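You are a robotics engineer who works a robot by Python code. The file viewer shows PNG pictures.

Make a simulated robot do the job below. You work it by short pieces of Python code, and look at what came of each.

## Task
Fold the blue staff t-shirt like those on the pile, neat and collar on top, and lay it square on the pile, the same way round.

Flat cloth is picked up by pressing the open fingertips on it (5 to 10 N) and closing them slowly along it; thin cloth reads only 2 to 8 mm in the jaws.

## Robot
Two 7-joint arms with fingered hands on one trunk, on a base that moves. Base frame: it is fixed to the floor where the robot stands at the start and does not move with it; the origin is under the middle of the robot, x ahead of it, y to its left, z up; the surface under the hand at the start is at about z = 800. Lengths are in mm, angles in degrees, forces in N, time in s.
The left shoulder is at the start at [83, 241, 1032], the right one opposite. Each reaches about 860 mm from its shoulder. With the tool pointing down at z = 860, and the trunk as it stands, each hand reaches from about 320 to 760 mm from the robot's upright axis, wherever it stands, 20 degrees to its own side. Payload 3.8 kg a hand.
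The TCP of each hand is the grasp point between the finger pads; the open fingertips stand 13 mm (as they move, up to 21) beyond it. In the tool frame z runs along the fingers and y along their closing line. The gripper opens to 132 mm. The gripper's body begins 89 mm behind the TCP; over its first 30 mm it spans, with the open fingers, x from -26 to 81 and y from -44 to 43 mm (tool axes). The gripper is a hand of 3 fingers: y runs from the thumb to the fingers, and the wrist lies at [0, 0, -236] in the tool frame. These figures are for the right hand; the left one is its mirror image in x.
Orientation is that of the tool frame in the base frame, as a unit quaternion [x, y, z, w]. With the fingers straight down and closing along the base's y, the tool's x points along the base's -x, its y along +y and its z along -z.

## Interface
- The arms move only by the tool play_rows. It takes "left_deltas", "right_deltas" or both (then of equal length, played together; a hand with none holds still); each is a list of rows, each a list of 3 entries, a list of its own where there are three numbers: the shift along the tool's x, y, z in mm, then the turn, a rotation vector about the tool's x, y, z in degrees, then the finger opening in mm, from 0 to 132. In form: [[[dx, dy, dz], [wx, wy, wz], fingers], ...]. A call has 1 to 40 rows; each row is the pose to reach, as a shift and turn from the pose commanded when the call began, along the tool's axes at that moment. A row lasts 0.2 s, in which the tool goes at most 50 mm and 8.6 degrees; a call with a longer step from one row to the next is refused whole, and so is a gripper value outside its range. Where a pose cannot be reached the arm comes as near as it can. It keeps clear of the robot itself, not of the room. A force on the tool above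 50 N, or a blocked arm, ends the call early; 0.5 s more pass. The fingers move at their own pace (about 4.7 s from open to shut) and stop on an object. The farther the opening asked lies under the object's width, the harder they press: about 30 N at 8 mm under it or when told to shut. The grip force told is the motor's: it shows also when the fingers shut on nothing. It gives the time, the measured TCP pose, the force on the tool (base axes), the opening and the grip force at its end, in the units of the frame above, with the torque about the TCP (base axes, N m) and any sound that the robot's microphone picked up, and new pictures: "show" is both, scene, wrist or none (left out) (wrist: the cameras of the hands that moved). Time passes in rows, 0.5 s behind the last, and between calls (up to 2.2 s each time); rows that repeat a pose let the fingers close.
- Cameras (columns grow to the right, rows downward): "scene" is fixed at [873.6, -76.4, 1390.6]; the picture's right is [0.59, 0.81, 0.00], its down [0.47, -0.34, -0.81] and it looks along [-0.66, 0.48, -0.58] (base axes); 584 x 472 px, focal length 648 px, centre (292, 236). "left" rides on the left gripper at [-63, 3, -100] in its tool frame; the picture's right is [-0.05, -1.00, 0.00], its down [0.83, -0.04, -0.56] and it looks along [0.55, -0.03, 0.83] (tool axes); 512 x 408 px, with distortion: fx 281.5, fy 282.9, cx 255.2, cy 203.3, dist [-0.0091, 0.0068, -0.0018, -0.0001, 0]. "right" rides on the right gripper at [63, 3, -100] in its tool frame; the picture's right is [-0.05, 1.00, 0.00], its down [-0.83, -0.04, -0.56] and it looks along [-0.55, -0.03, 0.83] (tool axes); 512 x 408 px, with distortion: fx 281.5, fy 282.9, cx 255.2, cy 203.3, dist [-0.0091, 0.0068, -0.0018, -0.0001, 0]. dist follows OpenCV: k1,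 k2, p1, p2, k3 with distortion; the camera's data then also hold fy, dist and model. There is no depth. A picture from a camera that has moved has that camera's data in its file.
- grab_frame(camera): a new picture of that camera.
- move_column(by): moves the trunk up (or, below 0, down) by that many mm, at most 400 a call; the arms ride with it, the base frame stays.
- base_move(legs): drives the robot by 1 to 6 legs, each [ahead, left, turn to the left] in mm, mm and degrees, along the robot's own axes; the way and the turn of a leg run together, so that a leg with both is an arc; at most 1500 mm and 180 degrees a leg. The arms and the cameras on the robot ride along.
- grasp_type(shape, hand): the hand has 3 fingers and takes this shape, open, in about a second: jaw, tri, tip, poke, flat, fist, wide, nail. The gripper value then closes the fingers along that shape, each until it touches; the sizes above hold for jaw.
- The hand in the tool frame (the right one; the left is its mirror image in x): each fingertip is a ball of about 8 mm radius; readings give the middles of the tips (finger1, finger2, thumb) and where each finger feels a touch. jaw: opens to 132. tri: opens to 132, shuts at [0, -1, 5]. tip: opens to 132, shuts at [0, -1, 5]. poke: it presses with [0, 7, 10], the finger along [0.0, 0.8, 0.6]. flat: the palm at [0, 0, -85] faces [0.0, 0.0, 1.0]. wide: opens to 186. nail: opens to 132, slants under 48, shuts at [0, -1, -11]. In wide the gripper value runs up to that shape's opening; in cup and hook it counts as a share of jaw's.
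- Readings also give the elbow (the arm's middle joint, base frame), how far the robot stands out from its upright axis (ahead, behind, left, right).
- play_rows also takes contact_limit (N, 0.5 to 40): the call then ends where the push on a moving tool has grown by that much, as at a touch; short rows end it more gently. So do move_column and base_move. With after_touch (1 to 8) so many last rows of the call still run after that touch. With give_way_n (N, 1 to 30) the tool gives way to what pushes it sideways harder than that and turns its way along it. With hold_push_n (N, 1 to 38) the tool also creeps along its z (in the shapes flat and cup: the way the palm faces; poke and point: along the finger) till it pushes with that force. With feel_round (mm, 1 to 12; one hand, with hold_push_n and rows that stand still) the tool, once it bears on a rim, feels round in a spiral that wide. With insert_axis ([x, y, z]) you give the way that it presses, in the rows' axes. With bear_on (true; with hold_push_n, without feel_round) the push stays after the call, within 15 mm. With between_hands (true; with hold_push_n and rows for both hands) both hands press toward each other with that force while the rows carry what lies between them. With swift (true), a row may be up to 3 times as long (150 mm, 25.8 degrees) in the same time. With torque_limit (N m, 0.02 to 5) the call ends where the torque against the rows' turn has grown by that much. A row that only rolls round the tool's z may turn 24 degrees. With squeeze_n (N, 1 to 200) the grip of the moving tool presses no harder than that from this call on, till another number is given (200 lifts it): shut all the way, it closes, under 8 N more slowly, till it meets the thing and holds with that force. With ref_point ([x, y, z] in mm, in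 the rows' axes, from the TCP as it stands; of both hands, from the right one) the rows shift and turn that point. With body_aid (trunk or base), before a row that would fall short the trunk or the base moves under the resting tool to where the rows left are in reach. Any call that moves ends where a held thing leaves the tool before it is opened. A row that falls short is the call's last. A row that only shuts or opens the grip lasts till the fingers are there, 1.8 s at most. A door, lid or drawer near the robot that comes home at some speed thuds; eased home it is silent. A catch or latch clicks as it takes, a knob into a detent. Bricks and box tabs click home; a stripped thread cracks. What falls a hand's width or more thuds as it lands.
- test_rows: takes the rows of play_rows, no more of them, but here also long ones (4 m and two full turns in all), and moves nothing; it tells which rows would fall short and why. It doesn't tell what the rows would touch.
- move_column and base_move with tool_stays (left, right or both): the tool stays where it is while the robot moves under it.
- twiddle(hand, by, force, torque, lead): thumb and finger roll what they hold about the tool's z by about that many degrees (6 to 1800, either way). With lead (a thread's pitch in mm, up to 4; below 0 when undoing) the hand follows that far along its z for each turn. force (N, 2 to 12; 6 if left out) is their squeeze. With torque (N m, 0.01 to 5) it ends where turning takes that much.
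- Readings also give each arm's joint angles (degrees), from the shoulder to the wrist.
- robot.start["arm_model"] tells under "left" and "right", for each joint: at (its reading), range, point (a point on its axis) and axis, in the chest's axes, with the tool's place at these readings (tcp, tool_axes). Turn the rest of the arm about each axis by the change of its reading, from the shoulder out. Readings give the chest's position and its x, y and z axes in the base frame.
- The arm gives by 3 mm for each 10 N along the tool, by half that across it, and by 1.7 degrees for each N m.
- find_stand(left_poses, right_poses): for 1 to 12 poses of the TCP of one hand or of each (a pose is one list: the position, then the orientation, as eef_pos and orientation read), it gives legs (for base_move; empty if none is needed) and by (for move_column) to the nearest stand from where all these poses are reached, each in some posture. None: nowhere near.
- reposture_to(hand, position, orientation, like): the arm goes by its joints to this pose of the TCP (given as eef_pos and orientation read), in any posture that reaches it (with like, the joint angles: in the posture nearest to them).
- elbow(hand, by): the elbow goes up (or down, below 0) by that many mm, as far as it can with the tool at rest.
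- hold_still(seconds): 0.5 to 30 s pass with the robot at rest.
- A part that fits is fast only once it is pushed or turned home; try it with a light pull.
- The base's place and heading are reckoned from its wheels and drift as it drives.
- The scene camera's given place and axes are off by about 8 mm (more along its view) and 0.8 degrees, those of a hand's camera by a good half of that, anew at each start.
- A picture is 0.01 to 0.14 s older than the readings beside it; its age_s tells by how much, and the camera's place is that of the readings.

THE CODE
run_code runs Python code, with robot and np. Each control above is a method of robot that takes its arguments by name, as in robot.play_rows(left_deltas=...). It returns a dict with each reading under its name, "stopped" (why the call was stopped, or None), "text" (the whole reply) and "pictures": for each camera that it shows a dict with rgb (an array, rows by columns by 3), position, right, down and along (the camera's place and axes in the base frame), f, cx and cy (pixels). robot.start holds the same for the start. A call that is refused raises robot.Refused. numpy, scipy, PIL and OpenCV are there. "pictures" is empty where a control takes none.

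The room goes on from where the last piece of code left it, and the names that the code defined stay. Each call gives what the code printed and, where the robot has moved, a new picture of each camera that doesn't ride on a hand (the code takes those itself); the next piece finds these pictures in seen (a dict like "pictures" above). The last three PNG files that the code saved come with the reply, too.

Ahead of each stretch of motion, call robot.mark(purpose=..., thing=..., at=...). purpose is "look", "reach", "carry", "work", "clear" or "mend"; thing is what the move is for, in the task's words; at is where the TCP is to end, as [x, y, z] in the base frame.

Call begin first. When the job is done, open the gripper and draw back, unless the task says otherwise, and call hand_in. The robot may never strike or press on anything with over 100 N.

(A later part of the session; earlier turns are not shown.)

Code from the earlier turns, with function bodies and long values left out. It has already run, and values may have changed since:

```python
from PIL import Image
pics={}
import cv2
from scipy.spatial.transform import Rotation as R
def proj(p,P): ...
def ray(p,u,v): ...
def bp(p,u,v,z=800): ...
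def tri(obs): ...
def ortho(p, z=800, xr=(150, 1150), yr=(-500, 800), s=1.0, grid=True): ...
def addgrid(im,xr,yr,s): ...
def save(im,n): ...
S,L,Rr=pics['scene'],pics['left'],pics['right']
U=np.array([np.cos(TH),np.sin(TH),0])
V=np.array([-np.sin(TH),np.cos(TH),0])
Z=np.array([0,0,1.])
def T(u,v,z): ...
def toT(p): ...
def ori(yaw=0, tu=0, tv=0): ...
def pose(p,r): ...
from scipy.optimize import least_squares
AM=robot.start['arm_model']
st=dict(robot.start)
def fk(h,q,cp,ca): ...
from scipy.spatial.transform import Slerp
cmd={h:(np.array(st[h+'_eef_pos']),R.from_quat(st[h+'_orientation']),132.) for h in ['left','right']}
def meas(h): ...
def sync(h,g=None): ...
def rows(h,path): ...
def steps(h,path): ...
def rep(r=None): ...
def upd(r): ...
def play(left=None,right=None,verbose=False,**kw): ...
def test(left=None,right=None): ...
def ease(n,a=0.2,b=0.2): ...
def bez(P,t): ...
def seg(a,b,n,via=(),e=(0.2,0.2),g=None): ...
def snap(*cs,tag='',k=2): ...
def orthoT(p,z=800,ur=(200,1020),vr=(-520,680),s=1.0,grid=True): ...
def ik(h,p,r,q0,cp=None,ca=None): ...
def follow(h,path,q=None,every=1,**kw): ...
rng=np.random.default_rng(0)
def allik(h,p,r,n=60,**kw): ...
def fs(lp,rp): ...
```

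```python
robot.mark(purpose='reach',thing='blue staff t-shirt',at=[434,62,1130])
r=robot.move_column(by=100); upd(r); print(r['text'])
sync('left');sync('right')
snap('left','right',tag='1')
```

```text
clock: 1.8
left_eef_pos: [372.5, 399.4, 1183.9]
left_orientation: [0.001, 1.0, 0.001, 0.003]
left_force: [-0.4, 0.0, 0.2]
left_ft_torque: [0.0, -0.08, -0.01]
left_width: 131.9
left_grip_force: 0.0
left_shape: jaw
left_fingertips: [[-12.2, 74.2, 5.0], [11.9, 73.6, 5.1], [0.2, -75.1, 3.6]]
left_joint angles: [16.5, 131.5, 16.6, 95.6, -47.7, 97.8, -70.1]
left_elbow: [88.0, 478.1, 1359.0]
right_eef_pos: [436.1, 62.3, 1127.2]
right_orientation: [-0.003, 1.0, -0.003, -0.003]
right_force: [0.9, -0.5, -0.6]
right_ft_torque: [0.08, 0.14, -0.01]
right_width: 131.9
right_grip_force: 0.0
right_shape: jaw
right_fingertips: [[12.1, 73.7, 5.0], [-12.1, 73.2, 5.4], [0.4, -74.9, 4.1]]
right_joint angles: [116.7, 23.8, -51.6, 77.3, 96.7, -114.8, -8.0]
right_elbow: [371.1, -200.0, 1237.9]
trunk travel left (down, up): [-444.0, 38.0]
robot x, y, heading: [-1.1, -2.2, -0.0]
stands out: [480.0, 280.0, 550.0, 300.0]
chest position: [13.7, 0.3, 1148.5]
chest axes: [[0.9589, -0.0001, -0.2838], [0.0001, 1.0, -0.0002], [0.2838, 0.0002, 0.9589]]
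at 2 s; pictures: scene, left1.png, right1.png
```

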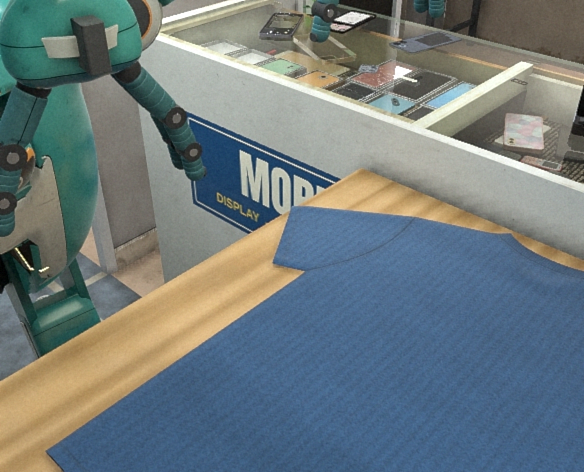

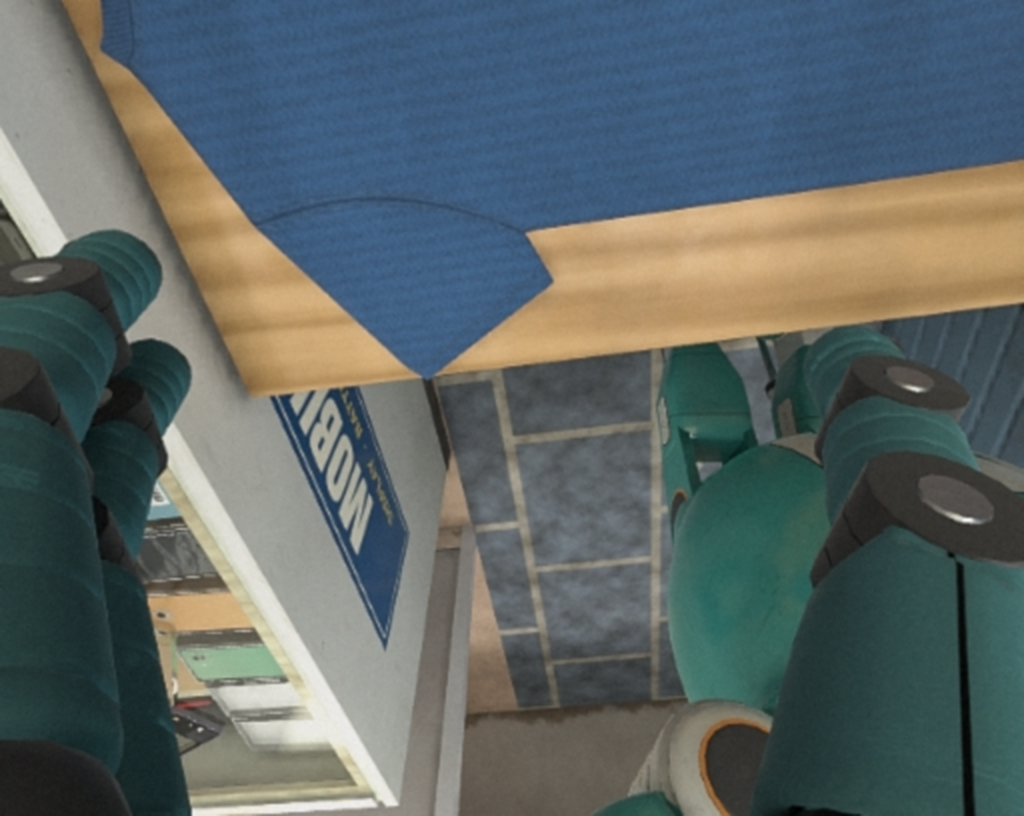

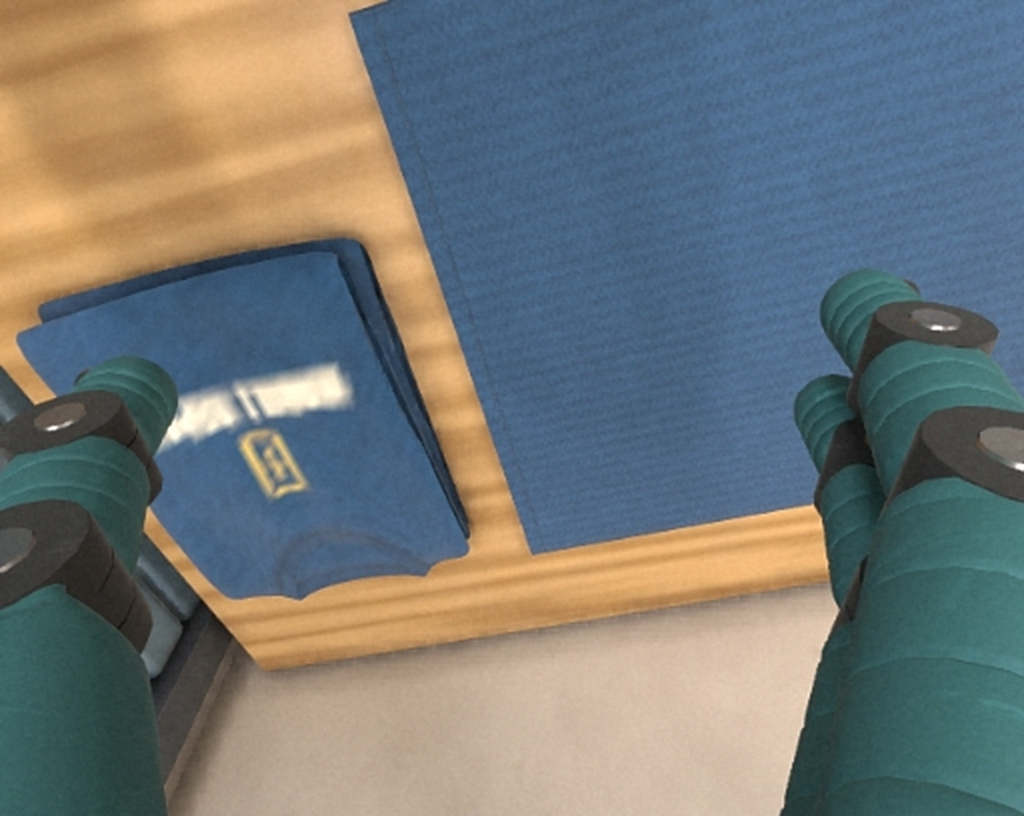

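```python
R1=pics['right1']; L1=pics['left1']
for n,a,b in [('hem near',(301,14),(349,14)),('hem far',(535,634),(532,554)),('tbl',(235,750),(264,670)),('neckL',(413,661),(427,576)),('neckR',(272,685),(301,600)),('corner near L',(290,312),(337,254)),('logo',(300,439),(337,364)),('logo2',(230,588),(272,500)),('logo3',(270,574),(306,487))]:
    print(n,toT(tri([(Rr,a[0]/2-.25,a[1]/2-.25),(R1,b[0]/2-.25,b[1]/2-.25)])).round(1))
# photometric height search on pile top
for z in range(810,880,5):
    a=orthoT(Rr,z,(560,800),(-340,-190),1,False).astype(float); b=orthoT(R1,z,(560,800),(-340,-190),1,False).astype(float)
    a=a[:190,:110].mean(2); b=b[:190,:110].mean(2)
    print(z,round(np.corrcoef(a.ravel(),b.ravel())[0,1],3),end='; ')
save(orthoT(R1,835,(400,950),(-550,0),1.8),'a.png');save(orthoT(R1,800,(300,1020),(-550,450),1.1),'b.png')
Image.fromarray(R1['rgb'][100:320,0:260]).resize((1040,880),Image.LANCZOS).save('c.png')
```

```text
hem near [ 344.8 -109.6  792.9]
hem far [ 843.5 -103.   802.8]
tbl [ 971.6 -490.3  808. ]
neckL [ 826.6 -215.8  824.7]
neckR [ 834.3 -366.   823.7]
corner near L [ 474.8 -162.5  837.6]
logo [ 560.2 -200.3  832.4]
logo2 [ 674.8 -312.5  842.4]
logo3 [ 669.1 -276.   840.2]
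810 0.166; 815 0.547; 820 0.696; 825 0.809; 830 0.911; 835 0.961; 840 0.863; 845 0.778; 850 0.74; 855 0.656; 860 0.568; 865 0.566; 870 0.567; 875 0.558;
at 2 s; pictures: a.png, b.png, c.png
```

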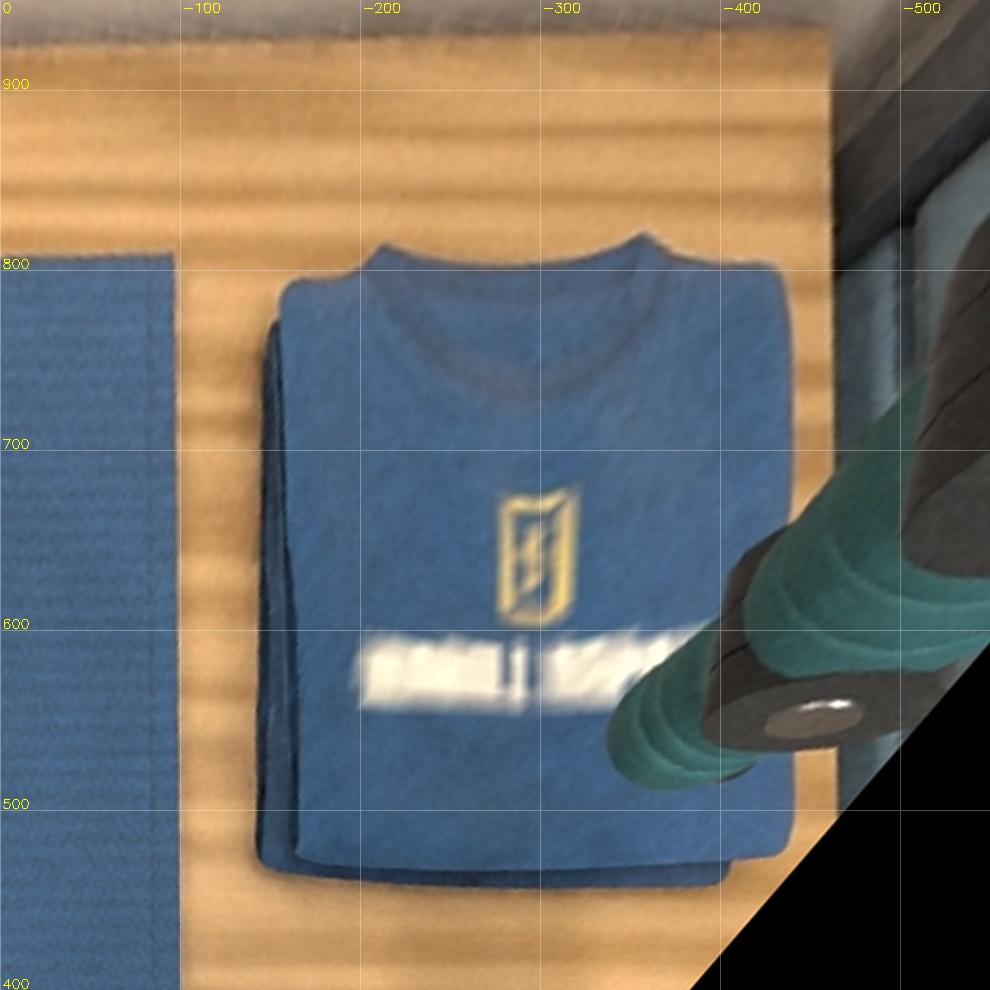

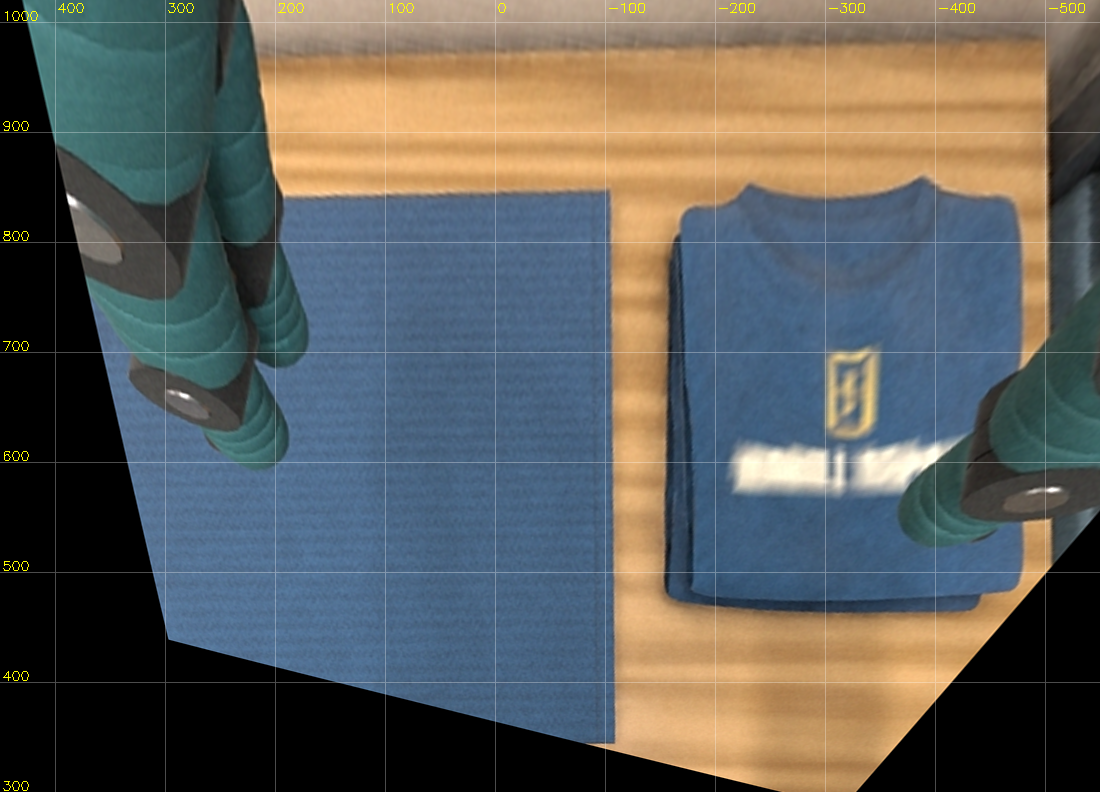

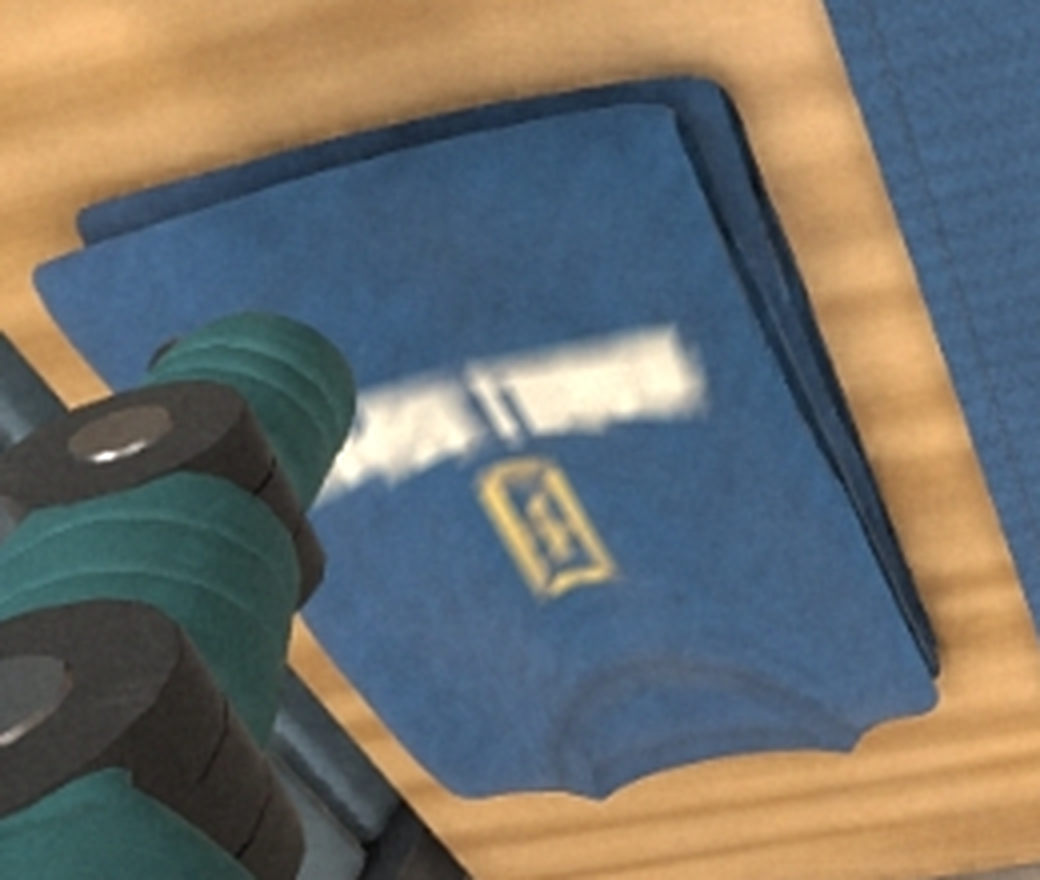

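```python
def shiftpath(path,leg):
    # path in base frame after driving leg -> the same arm motion from the present stand
    x,y,hd=st['robot x, y, heading']; R0=R.from_euler('z',hd,degrees=True); b0=np.array([x,y,0.])
    R1_=R.from_euler('z',hd+leg[2],degrees=True); b1=b0+R0.apply([leg[0],leg[1],0])
    M=R0*R1_.inv()
    return [(b0+M.apply(p-b1),M*r,g) for p,r,g in path]
def ride(c,leg):
    x,y,hd=st['robot x, y, heading']; R0=R.from_euler('z',hd,degrees=True); b0=np.array([x,y,0.])
    R1_=R.from_euler('z',hd+leg[2],degrees=True); b1=b0+R0.apply([leg[0],leg[1],0])
    M=R1_*R0.inv(); return (b1+M.apply(c[0]-b0),M*c[1],c[2])
def short(t): return ' | '.join(l for l in t.split('\n') if 'fingertips' not in l)
def arc(a,b,h,n,e=(0.15,0.15),zmin=None):
    sl=Slerp([0,1],R.concatenate([a[1],b[1]])); out=[]
    for t in ease(n,*e):
        t=min(t,1.); s=(1-np.cos(np.pi*t))/2
        out.append((a[0]+(b[0]-a[0])*s+Z*h*np.sin(np.pi*t),sl(s),b[2]))
    return out
for leg in [(0,0,0),(40,0,0),(75,0,0),(150,0,0),(75,50,0),(40,50,0),(40,0,11),(75,0,11),(110,0,11),(150,0,11),(0,100,0),(0,100,-10)]:
    out=[]
    for yl in (90,):
        a=(T(272,422,813),ori(yl),40); b=(T(680,422,828),ori(yl),40)
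        pl=seg(ride(cmd['left'],leg),a,14,via=[T(272,422,1000)])+arc(a,b,140,14)
        r=robot.test_rows(left_deltas=rows('left',shiftpath(pl,leg))); out.append(short(r['text']))
    a=(T(378,-80,813),ori(-90),40); b=(T(560,-80,828),ori(-90),40)
    pr=seg(ride(cmd['right'],leg),a,14,via=[T(378,-80,1000)])+arc(a,b,70,14)
    r=robot.test_rows(right_deltas=rows('right',shiftpath(pr,leg))); out.append(short(r['text']))
    print(leg,*out,sep='\n   ')
```

```text
(0, 0, 0)
   every row is in reach
   every row is in reach
(40, 0, 0)
   every row is in reach
   every row is in reach
(75, 0, 0)
   left hand would fall short: row 7, 8, 9, 10, 11, 12, 13, 14, 15, 16, 17, 18 (row 7: joint 2 at its end (1 is at the shoulder); short by 27.0 mm and 6.0 degrees; another posture of the arm reaches the last pose; with body_aid the robot looks for a place from which the rows are in reach)
   every row is in reach
(150, 0, 0)
   left hand would fall short: row 7, 8, 9, 10, 11, 12, 13, 14, 15, 16, 17 (row 7: joint 4 at its end (1 is at the shoulder); short by 9.0 mm and 2.0 degrees; another posture of the arm reaches the last pose; with body_aid the robot looks for a place from which the rows are in reach)
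   every row is in reach
(75, 50, 0)
   left hand would fall short: row 7, 8, 9, 10, 11, 12, 13, 14, 15, 16, 17, 18 (row 7: joint 2, 4 at its end (1 is at the shoulder); short by 39.0 mm and 9.0 degrees; another posture of the arm reaches the last pose; with body_aid the robot looks for a place from which the rows are in reach)
   every row is in reach
(40, 50, 0)
   left hand would fall short: row 8, 9, 10, 11, 12, 13, 14, 15, 16, 17, 26, 27, 28 (row 8: joint 4 at its end (1 is at the shoulder); short by 16.0 mm and 4.0 degrees; another posture of the arm reaches the last pose; with body_aid the robot looks for a place from which the rows are in reach)
   every row is in reach
(40, 0, 11)
   every row is in reach
   every row is in reach
(75, 0, 11)
   every row is in reach
   every row is in reach
(110, 0, 11)
   left hand would fall short: row 26, 27, 28 (row 26: joint 1, 2 at its end (1 is at the shoulder); short by 37.0 mm and 0.0 degrees; another posture of the arm reaches the last pose; with body_aid the robot looks for a place from which the rows are in reach)
   every row is in reach
(150, 0, 11)
   left hand would fall short: row 7, 8, 9, 10, 11, 12, 13, 14, 15, 16, 17 (row 7: joint 2, 4 at its end (1 is at the shoulder); short by 9.0 mm and 2.0 degrees; another posture of the arm reaches the last pose; with body_aid the robot looks for a place from which the rows are in reach)
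   every row is in reach
(0, 100, 0)
   left hand would fall short: row 8, 9, 10, 11, 12, 13, 14, 15, 16, 17, 25, 26, 27, 28 (row 8: joint 1, 4 at its end (1 is at the shoulder); short by 11.0 mm and 2.0 degrees; another posture of the arm reaches the last pose; with body_aid the robot looks for a place from which the rows are in reach)
   every row is in reach
(0, 100, -10)
   left hand would fall short: row 6, 7, 8, 9, 10, 11, 12, 13, 14, 15, 16, 17, 18 (row 6: joint 2, 4 at its end (1 is at the shoulder); short by 4.0 mm and 1.0 degrees; another posture of the arm reaches the last pose; with body_aid the robot looks for a place from which the rows are in reach)
   every row is in reach
at 2 s; pictures: scene
```

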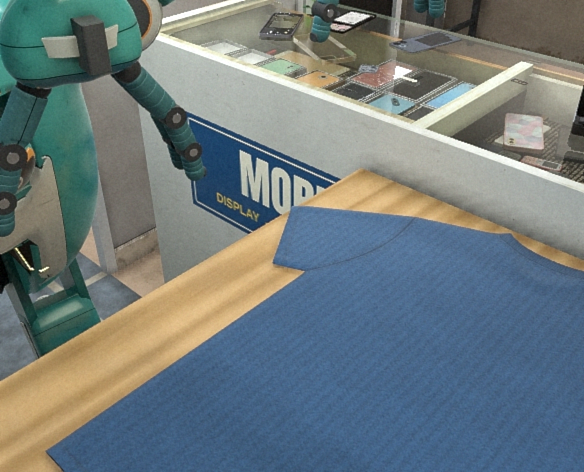

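```python
a=(T(287,420,865),ori(90),44); b=(T(388,-80,865),ori(-90),44)
pl=seg(cmd['left'],a,20,via=[T(300,420,1020)],g=44); pr=seg(cmd['right'],b,20,via=[T(395,-80,1000)],g=44)
r=test(left=pl,right=pr)
if 'fall short' not in r['text']:
    robot.mark(purpose='reach',thing='near sleeve and hem corner of the blue staff t-shirt',at=[float(x) for x in b[0]])
    r=play(left=pl,right=pr,verbose=True); rep()
    snap('left','right',tag='2')
```

```text
L steps (np.float64(27.5), np.float64(6.3))
R steps (np.float64(17.7), np.float64(4.9))
every row is in reach
left fingertips at the last pose, as now bent (base frame): [[123.0, 464.0, 861.0], [128.0, 441.0, 861.0], [272.0, 482.0, 862.0]]
right fingertips at the last pose, as now bent (base frame): [[465.0, 24.0, 863.0], [470.0, 0.0, 863.0], [321.0, -17.0, 863.0]]
clock: 6.3
left_eef_pos: [198.1, 467.0, 866.5]
left_orientation: [0.774, -0.633, 0.002, 0.002]
left_force: [0.1, 0.5, 0.4]
left_ft_torque: [-0.08, 0.01, 0.01]
left_width: 44.1
left_grip_force: 0.1
left_shape: jaw
left_fingertips: [[-12.0, 30.2, 5.7], [11.4, 29.5, 5.3], [-0.6, -31.2, 4.0]]
left_joint angles: [49.7, 135.0, -78.3, 138.7, -83.8, 38.5, 29.9]
left_elbow: [10.2, 501.0, 1333.1]
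right_eef_pos: [394.9, -3.2, 867.3]
right_orientation: [0.635, 0.773, 0.001, 0.001]
right_force: [-0.1, 0.2, -0.6]
right_ft_torque: [-0.03, -0.02, 0.0]
right_width: 44.5
right_grip_force: 0.0
right_shape: jaw
right_fingertips: [[11.5, 28.3, 5.0], [-11.8, 29.3, 4.7], [0.1, -31.2, 3.9]]
right_joint angles: [100.0, 37.4, -81.2, 108.0, 86.2, -81.6, 80.8]
right_elbow: [374.8, -297.9, 1149.0]
left joints allow a turn about the tool's z of: [200.0, -140.0]
right joints allow a turn about the tool's z of: [90.0, -250.0]
trunk travel left (down, up): [-444.0, 38.0]
robot x, y, heading: [-1.2, -2.2, -0.0]
stands out: [460.0, 280.0, 570.0, 360.0]
chest position: [12.8, 0.0, 1148.1]
chest axes: [[0.9587, 0.0, -0.2846], [0.0, 1.0, 0.0], [0.2846, 0.0, 0.9587]]
stopped: None clock 6.3
left T [285.8 419.1 866.5] zdir [-0.   -0.01 -1.  ] ydir [-1. -0.  0.] F [0.1, 0.5, 0.4] w 44.1 g 0.1 q [49.7, 135.0, -78.3, 138.7, -83.8, 38.5, 29.9]
right T [386.6 -80.5 867.3] zdir [ 0. -0. -1.] ydir [ 1. -0.  0.] F [-0.1, 0.2, -0.6] w 44.5 g 0.0 q [100.0, 37.4, -81.2, 108.0, 86.2, -81.6, 80.8]
at 6 s; pictures: scene, left2.png, right2.png
```

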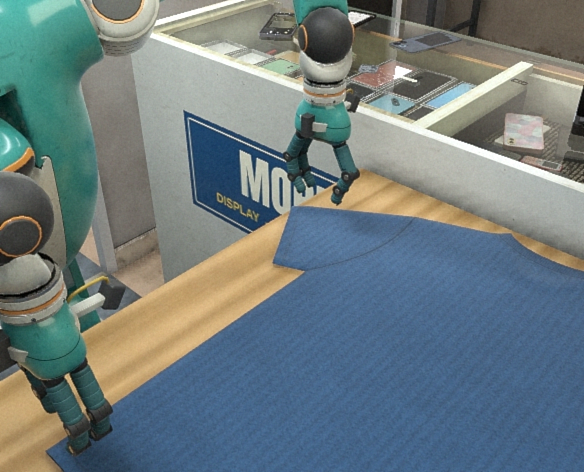

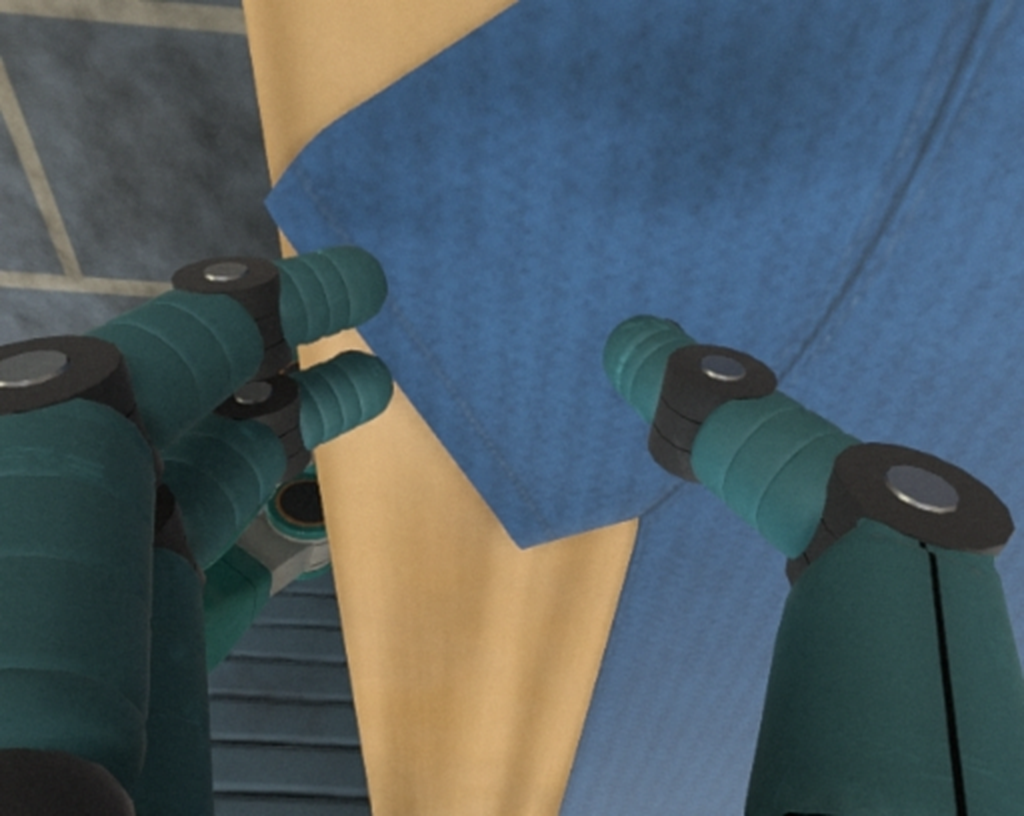

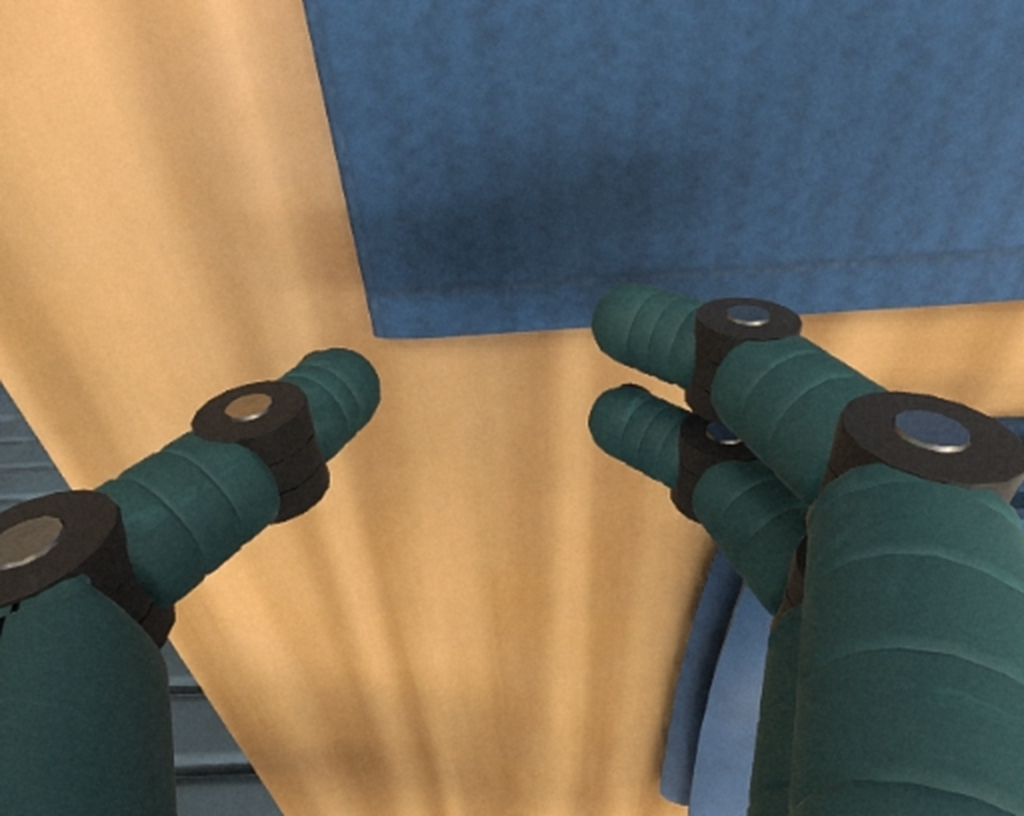

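```python
L2,R2=pics['left2'],pics['right2']; S2=seen['scene']
def b2(p,u,v,z=800,k=2): return toT(bp(p,(u+.5)/k-.5,(v+.5)/k-.5,z)).round(1)
print('tip',b2(L2,265,203),'low',b2(L2,523,549),'pit',b2(L2,639,517),'edge',b2(L2,560,815),'tbl',b2(L2,243,0),b2(L2,370,815))
print('hem',b2(R2,376,337),b2(R2,304,0),b2(R2,1023,301))
def tips(h):
    p,r=meas(h); return [p+r.apply(t) for t in st[h+'_fingertips']]
for h,p in (('left',L2),('right',R2)):
    print(h,[(proj(p,t)*2).round() for t in tips(h)],[(proj(S2,t)).round(1) for t in tips(h)],[toT(t).round() for t in tips(h)])
im=cv2.resize(S2['rgb'],None,fx=6,fy=6,interpolation=cv2.INTER_CUBIC)
for h in ('left','right'):
    for t in tips(h):
        q=(proj(S2,t)+.5)*6; cv2.circle(im,(int(q[0]),int(q[1])),3,(255,0,0),-1)
save(np.hstack([im[130*6:230*6,270*6:370*6],im[372*6:472*6,20*6:120*6]]),'a.png')
```

```text
tip [215.3 437.1 800. ] low [298.5 298.2 800. ] pit [344.8 319.8 800. ] edge [342.9  27.6 800. ] tbl [219.  484.2 800. ] [209.2  19.8 800. ]
hem [341.4 -99.4 800. ] [340.7  -9.2 800. ] [550.1 -97.9 800. ]
left [array([361., 323.]), array([374., 418.]), array([650., 388.])] [array([306.4, 181.2]), array([296.9, 186.7]), array([331.6, 196.8])] [array([256., 431., 861.]), array([256., 408., 861.]), array([317., 420., 862.])]
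right [array([643., 324.]), array([640., 418.]), array([366., 387.])] [array([ 95.5, 424.1]), array([ 75.6, 438.8]), array([ 53.2, 398.5])] [array([415., -69., 862.]), array([416., -92., 863.]), array([355., -80., 863.])]
at 6 s; pictures: a.png
```

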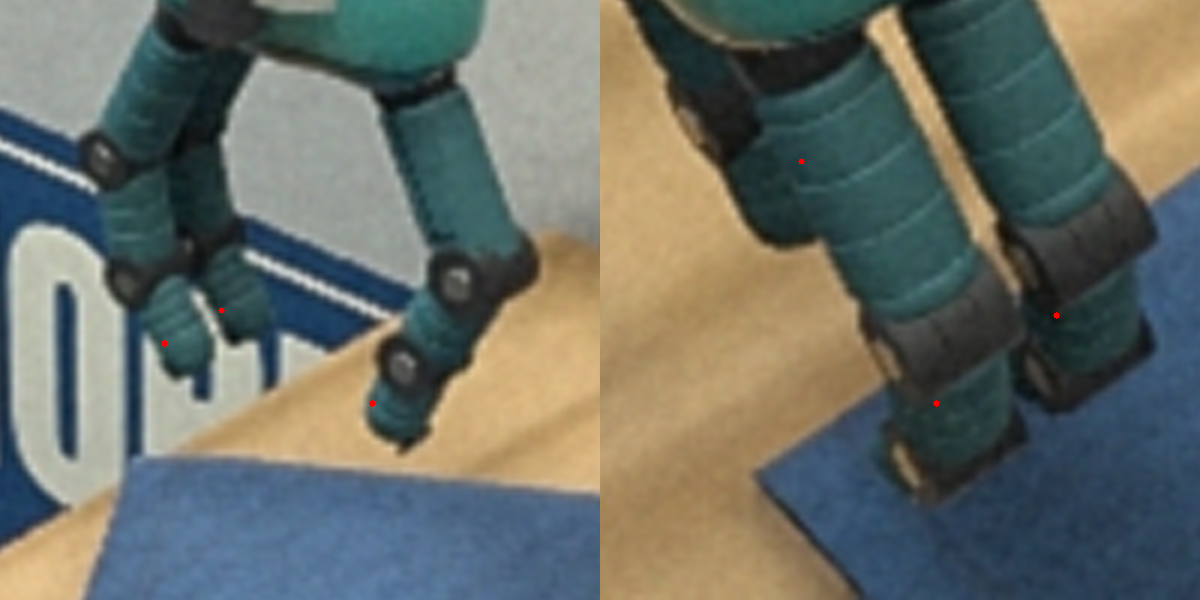

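```python
def corr(p,c):
    q=dict(p); M=np.array([p['right'],p['down'],p['along']]).T
    M2=M@R.from_rotvec(np.radians(c[3:6])).as_matrix()
    q['position']=p['position']+M@c[:3]; q['right'],q['down'],q['along']=M2.T; return q
h2=lambda u,v:((u+.5)/2-.5,(v+.5)/2-.5)
OBS=[]
def ob(cam,p,d):
    for n,(u,v) in d.items(): OBS.append((cam,p,n,h2(u,v)))
ob('left',L,dict(tip=(414,437),low=(562,328),pit=(530,273),sh=(205,265),c1=(207,455)))
ob('left',L1,dict(tip=(427,378),low=(553,281),pit=(526,233),sh=(255,225),c1=(251,396),neck=(101,49)))
ob('left',L2,dict(tip=(265,203),low=(523,549),pit=(639,517)))
ob('scene',S,dict(tip=(586,412),low=(546,526),pit=(609,541),sh=(828,434),hem=(93,903),c1=(724,337),neck=(1022,467)))
ob('right',Rr,dict(hem=(301,14),hemf=(535,634),c2=(235,750)))
ob('right',R1,dict(hem=(349,14),hemf=(532,554),c2=(264,670)))
ob('right',R2,dict(hem=(376,337)))
FO=[]
def tips0(h):
    s=robot.start; r=R.from_quat(s[h+'_orientation']); return [np.array(s[h+'_eef_pos'])+r.apply(t) for t in s[h+'_fingertips']]
for cam,p,tp,uv in [('left',L,tips0('left'),[(118,275),(153,378),(848,365)]),('right',Rr,tips0('right'),[(866,312),(832,412),(133,400)]),
                    ('left',L2,tips('left'),[(348,287),(358,386),(642,352)]),('right',R2,tips('right'),[(632,320),(624,420),(343,385)])]:
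    for t,x in zip(tp,uv): FO.append((cam,p,t,h2(*x),3.))
for t,x in zip(tips('left'),[(245,315),(188,350),(398,420)]): FO.append(('scene',S2,t,(270+x[0]/6-.5,130+x[1]/6-.5),2.5))
def ba(show=True):
    global CAL,PT,ZT
    names=sorted({o[2] for o in OBS}); cams=['scene','left','right']
    x0=np.r_[np.zeros(18),800,np.concatenate([[bp(o[1],*o[3])[:2] for o in OBS if o[2]==n][0] for n in names])]
    def f(x):
        C={c:x[6*i:6*i+6] for i,c in enumerate(cams)}; res=[]
        for cam,p,n,uv in OBS:
            j=19+2*names.index(n); res+=list((proj(corr(p,C[cam]),[x[j],x[j+1],x[18]])-uv)/1.2)
        for cam,p,t,uv,s in FO: res+=list((proj(corr(p,C[cam]),t)-uv)/s)
        res+=list(C['scene']/[6,6,10,.6,.6,.6])+list(C['left']/[4,4,5,.5,.5,.5])+list(C['right']/[4,4,5,.5,.5,.5])+[(x[18]-801)/5]
        return np.array(res)
    s=least_squares(f,x0); x=s.x
    CAL={c:x[6*i:6*i+6] for i,c in enumerate(cams)}; ZT=x[18]
    PT={n:toT([x[19+2*j],x[20+2*j],x[18]]) for j,n in enumerate(names)}
    if show:
        print({k:v.round(2) for k,v in CAL.items()},ZT); print({k:v.round(1) for k,v in PT.items()}); print(s.fun.round(1))
ba()
```

```text
{'scene': array([-3.14, -1.62, 16.54,  0.11, -0.14,  0.18]), 'left': array([ 1.3 ,  5.64,  3.95, -0.89,  0.77,  0.06]), 'right': array([ 2.94, -0.21,  5.27,  0.23,  0.58,  0.29])} 803.700443823145
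{'c1': array([228.2, 607.1, 803.7]), 'c2': array([ 964.3, -474.3,  803.7]), 'hem': array([349.1, -98.2, 803.7]), 'hemf': array([837.5, -94.1, 803.7]), 'low': array([303.7, 292.2, 803.7]), 'neck': array([523.3, 596.9, 803.7]), 'pit': array([349.6, 311.7, 803.7]), 'sh': array([388.6, 535.4, 803.7]), 'tip': array([220.9, 428.3, 803.7])}
[-0.9  0.6  0.5  0.7 -0.   0.8 -0.3  0.4  0.3  0.5 -0.5  0.2  0.4 -0.1
  0.1  0.   0.8  0.   0.1 -0.7 -0.1 -0.4  0.1  0.4  0.5 -1.4  0.3 -0.1
 -0.   0.1 -0.8  1.1  0.1  0.6  0.7  0.1  0.2 -0.7  0.3 -0.5 -0.5 -0.4
  0.3 -0.9  0.2  0.3 -0.1  0.2  0.4  0.1 -0.3 -0.3  0.1 -0.2  0.7  0.9
 -0.3 -0.1  0.7  0.5  0.1  0.7 -0.2 -1.2 -0.6 -0.6  0.1 -0.7 -1.1 -0.8
 -0.3 -0.2 -0.2  0.1 -0.5  0.6  0.4  0.3 -0.6  0.9 -0.1  0.2 -0.1  0.1
  0.  -0.5 -0.5 -0.3  1.7  0.2 -0.2  0.3  0.3  1.4  0.8 -1.8  1.5  0.1
  0.7 -0.1  1.1  0.5  1.2  0.6  0.5]
at 6 s; pictures: none, as the robot has not moved
```

```python
import time
def C(c,p): return corr(p,CAL[c])
for z in range(825,850,2):
    a=orthoT(C('right',Rr),z,(560,800),(-330,-185),1,False).astype(float); b=orthoT(C('right',R1),z,(560,800),(-330,-185),1,False).astype(float)
    a=a[:190,:110].mean(2); b=b[:190,:110].mean(2)
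    print(z,round(np.corrcoef(a.ravel(),b.ravel())[0,1],3),end='; ')
save(orthoT(C('right',R1),837,(400,950),(-550,0),1.8),'a.png')
robot.mark(purpose='reach',thing='near sleeve of the blue staff t-shirt',at=[float(x) for x in T(275,417,815)])
a=(T(275,417,824),ori(90),44)
t=time.time()
play(left=seg(cmd['left'],a,4,via=[T(275,417,850)],e=(0.2,0.4)))
r=play(left=[a]*6,hold_push_n=7,verbose=True); print(time.time()-t)
snap('left',tag='3')
```

```text
825 0.909; 827 0.936; 829 0.952; 831 0.919; 833 0.875; 835 0.847; 837 0.821; 839 0.798; 841 0.781; 843 0.761; 845 0.735; 847 0.696; 849 0.646; stopped: None clock 7.4
left T [274.1 415.3 824.9] zdir [-0.   -0.01 -1.  ] ydir [-1.  0.  0.] F [0.2, -0.2, 0.3] w 44.1 g 0.1 q [45.3, 128.8, -81.4, 138.8, -97.4, 33.2, 40.5]
right T [386.5 -80.4 867.6] zdir [ 0. -0. -1.] ydir [ 1. -0.  0.] F [-0.2, 0.2, -0.8] w 44.5 g 0.0 q [100.1, 37.4, -81.2, 108.0, 86.2, -81.6, 80.7]
clock: 8.9
left_eef_pos: [186.7, 461.2, 814.5]
left_orientation: [0.774, -0.633, 0.003, 0.0]
left_force: [-0.2, 0.6, 4.1]
left_mean force: [0.05, 0.1, 0.74]
left_ft_torque: [0.01, 0.03, -0.01]
left_width: 44.5
left_grip_force: 0.1
left_shape: jaw
left_fingertips: [[-12.0, 30.2, 5.7], [11.4, 29.5, 5.3], [-0.6, -31.2, 4.0]]
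left_joint angles: [44.5, 126.9, -82.1, 138.4, -101.8, 32.6, 44.4]
left_elbow: [37.9, 523.0, 1303.9]
right_eef_pos: [394.7, -3.3, 867.7]
right_orientation: [0.634, 0.773, 0.001, 0.001]
right_force: [-0.2, -0.1, -0.5]
right_mean force: [-0.07, 0.1, -0.51]
right_ft_torque: [0.02, -0.04, 0.0]
right_width: 44.5
right_grip_force: 0.0
right_shape: jaw
right_fingertips: [[11.5, 28.3, 5.0], [-11.8, 29.3, 4.7], [0.1, -31.2, 3.9]]
right_joint angles: [100.0, 37.4, -81.2, 108.0, 86.2, -81.6, 80.7]
right_elbow: [374.8, -297.9, 1149.0]
left joints allow a turn about the tool's z of: [220.0, -130.0]
trunk travel left (down, up): [-444.0, 38.0]
robot x, y, heading: [-1.2, -2.2, -0.0]
stands out: [460.0, 280.0, 590.0, 360.0]
chest position: [12.5, -0.2, 1148.2]
chest axes: [[0.9588, 0.0001, -0.2841], [0.0, 1.0, 0.0002], [0.2841, -0.0002, 0.9588]]
11.379023790359497
at 9 s; pictures: scene, a.png, left3.png
```

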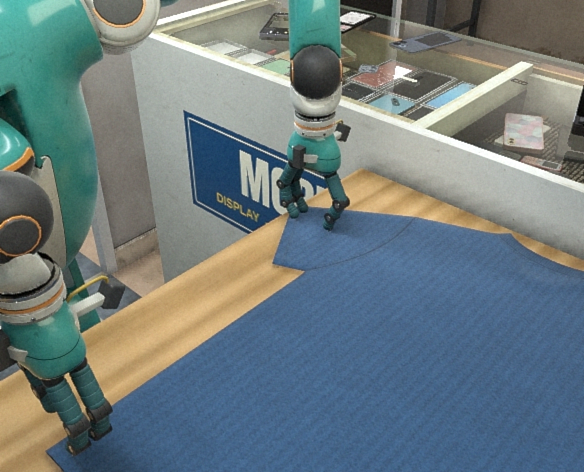

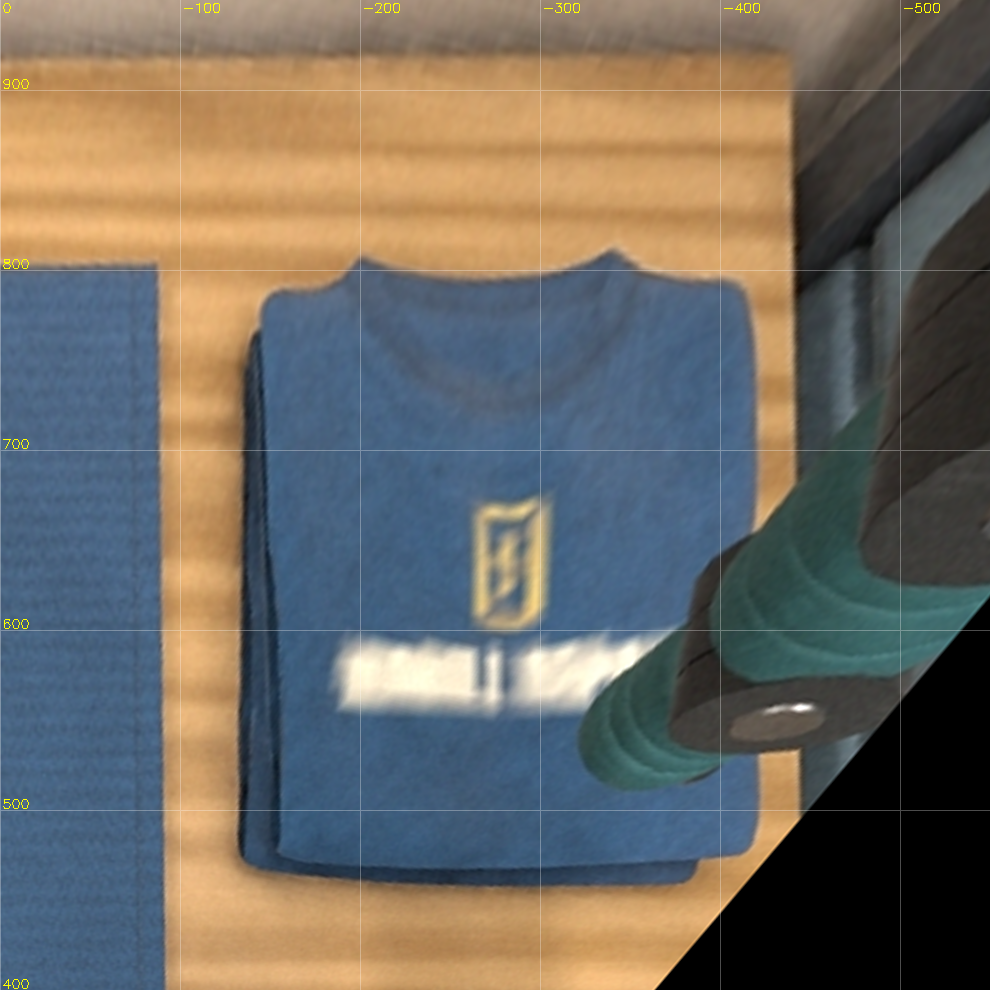

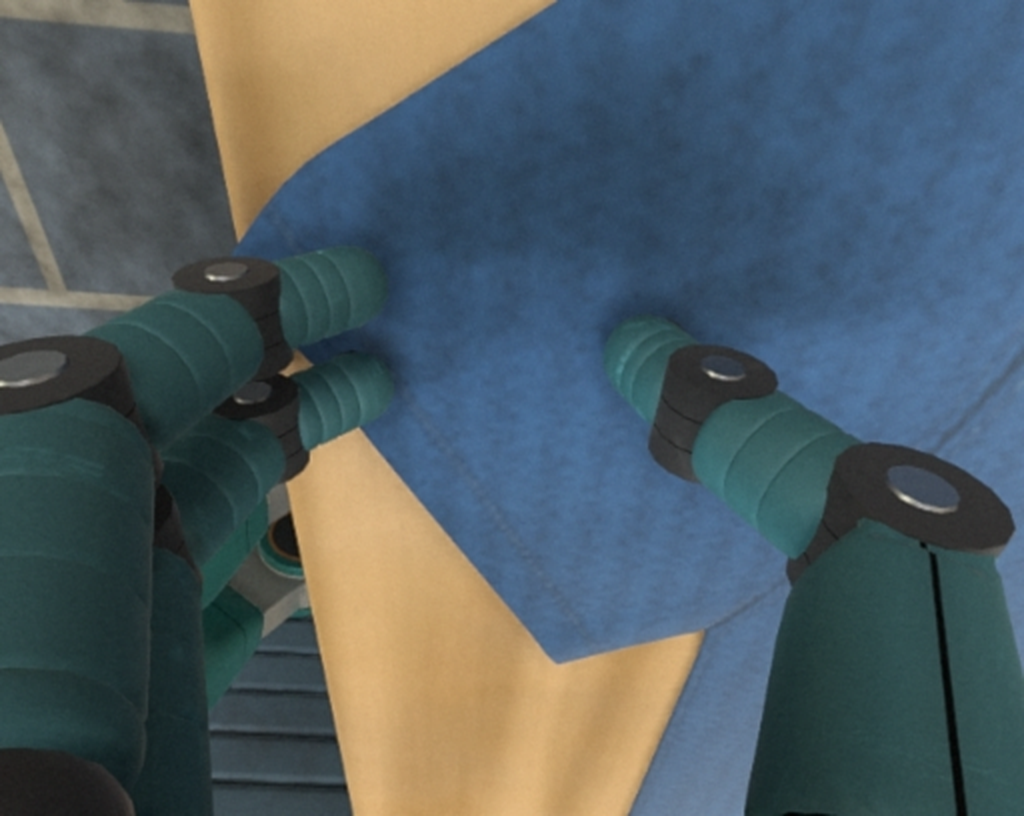

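```python
p0=cmd['left'][0]; o=ori(90)
path=[(p0,o,44)]*4+[(p0+U*(44-g)/2*0.9,o,g) for g in (40,36,32,28,24,20,16,12,8,4,0)]
path+= [path[-1]]*2
robot.mark(purpose='work',thing='pinch the near sleeve of the blue staff t-shirt',at=[float(x) for x in path[-1][0]])
t=time.time()
r=play(left=path,hold_push_n=7,verbose=True); print(time.time()-t); rep()
snap('left',tag='4')
```

```text
clock: 12.8
left_eef_pos: [206.1, 465.1, 811.4]
left_orientation: [0.774, -0.633, -0.003, 0.0]
left_force: [-1.6, 0.1, 8.2]
left_mean force: [-2.01, -0.16, 8.38]
left_ft_torque: [-0.08, 0.07, -0.01]
left_width: 6.5
left_grip_force: 30.2
left_shape: jaw
left_fingertips: [[-11.9, 3.7, 1.6], [11.8, 7.6, 2.7], [0.4, -1.8, -1.0]]
left_joint angles: [45.4, 124.0, -79.4, 135.3, -98.7, 36.2, 43.1]
left_elbow: [47.0, 528.8, 1291.2]
right_eef_pos: [394.6, -3.3, 867.6]
right_orientation: [0.634, 0.773, 0.001, 0.001]
right_force: [0.0, 0.0, -0.7]
right_mean force: [-0.03, -0.05, -0.71]
right_ft_torque: [0.01, 0.0, 0.01]
right_width: 44.5
right_grip_force: 0.1
right_shape: jaw
right_fingertips: [[11.5, 28.3, 5.0], [-11.8, 29.3, 4.7], [0.1, -31.2, 3.9]]
right_joint angles: [100.0, 37.3, -81.2, 108.0, 86.2, -81.6, 80.7]
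right_elbow: [374.8, -297.9, 1149.0]
left joints allow a turn about the tool's z of: [210.0, -130.0]
trunk travel left (down, up): [-444.0, 38.0]
robot x, y, heading: [-1.1, -2.2, -0.0]
stands out: [460.0, 280.0, 600.0, 360.0]
chest position: [12.4, -0.5, 1148.1]
chest axes: [[0.9588, 0.0001, -0.2842], [0.0, 1.0, 0.0004], [0.2842, -0.0004, 0.9588]]
70.8118269443512
stopped: None clock 12.8
left T [293.2 415.7 811.4] zdir [-0.  0. -1.] ydir [-1. -0.  0.] F [-1.6, 0.1, 8.2] w 6.5 g 30.2 q [45.4, 124.0, -79.4, 135.3, -98.7, 36.2, 43.1]
right T [386.3 -80.6 867.6] zdir [ 0. -0. -1.] ydir [ 1. -0.  0.] F [0.0, 0.0, -0.7] w 44.5 g 0.1 q [100.0, 37.3, -81.2, 108.0, 86.2, -81.6, 80.7]
at 13 s; pictures: scene, left4.png
```

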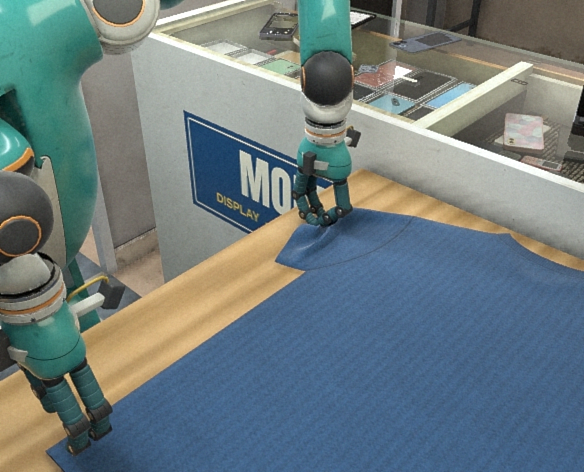

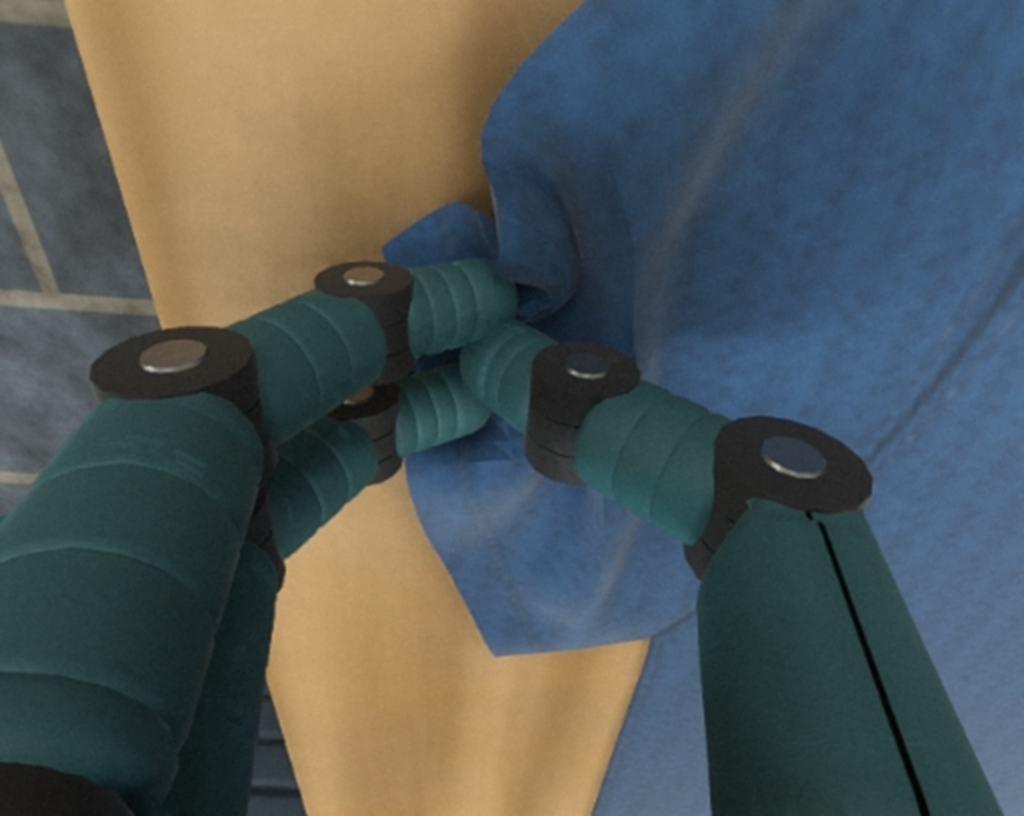

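```python
p0=cmd['left'][0]
path=seg((p0,o,0),(p0+Z*40+U*12,o,0),4,e=(0.4,0.2))
robot.mark(purpose='work',thing='fold the near side of the blue staff t-shirt',at=[float(x) for x in path[-1][0]])
t=time.time()
r=play(left=path); print(time.time()-t, st['left_fingertips'])
snap('left',tag='5')
s=robot.grab_frame(camera='scene')['pictures']['scene']
save(cv2.resize(s['rgb'][130:290,240:430],None,fx=5,fy=5,interpolation=cv2.INTER_CUBIC),'a.png')
```

```text
stopped: None clock 14.1
left T [305.5 415.7 849. ] zdir [ 0. -0. -1.] ydir [-1.    0.01 -0.  ] F [0.1, 0.0, 0.2] w 0.0 g 29.7 q [48.1, 129.2, -75.7, 135.9, -87.7, 39.6, 34.6]
right T [386.9 -80.1 867.7] zdir [ 0. -0. -1.] ydir [ 1. -0.  0.] F [0.1, -0.1, -0.6] w 44.5 g 0.1 q [100.1, 37.3, -81.2, 107.9, 86.2, -81.6, 80.7]
18.170501947402954 [[-11.8, 4.8, 3.3], [11.5, -1.0, 0.5], [0.2, 1.6, -1.9]]
at 15 s; pictures: scene, left5.png, a.png
```

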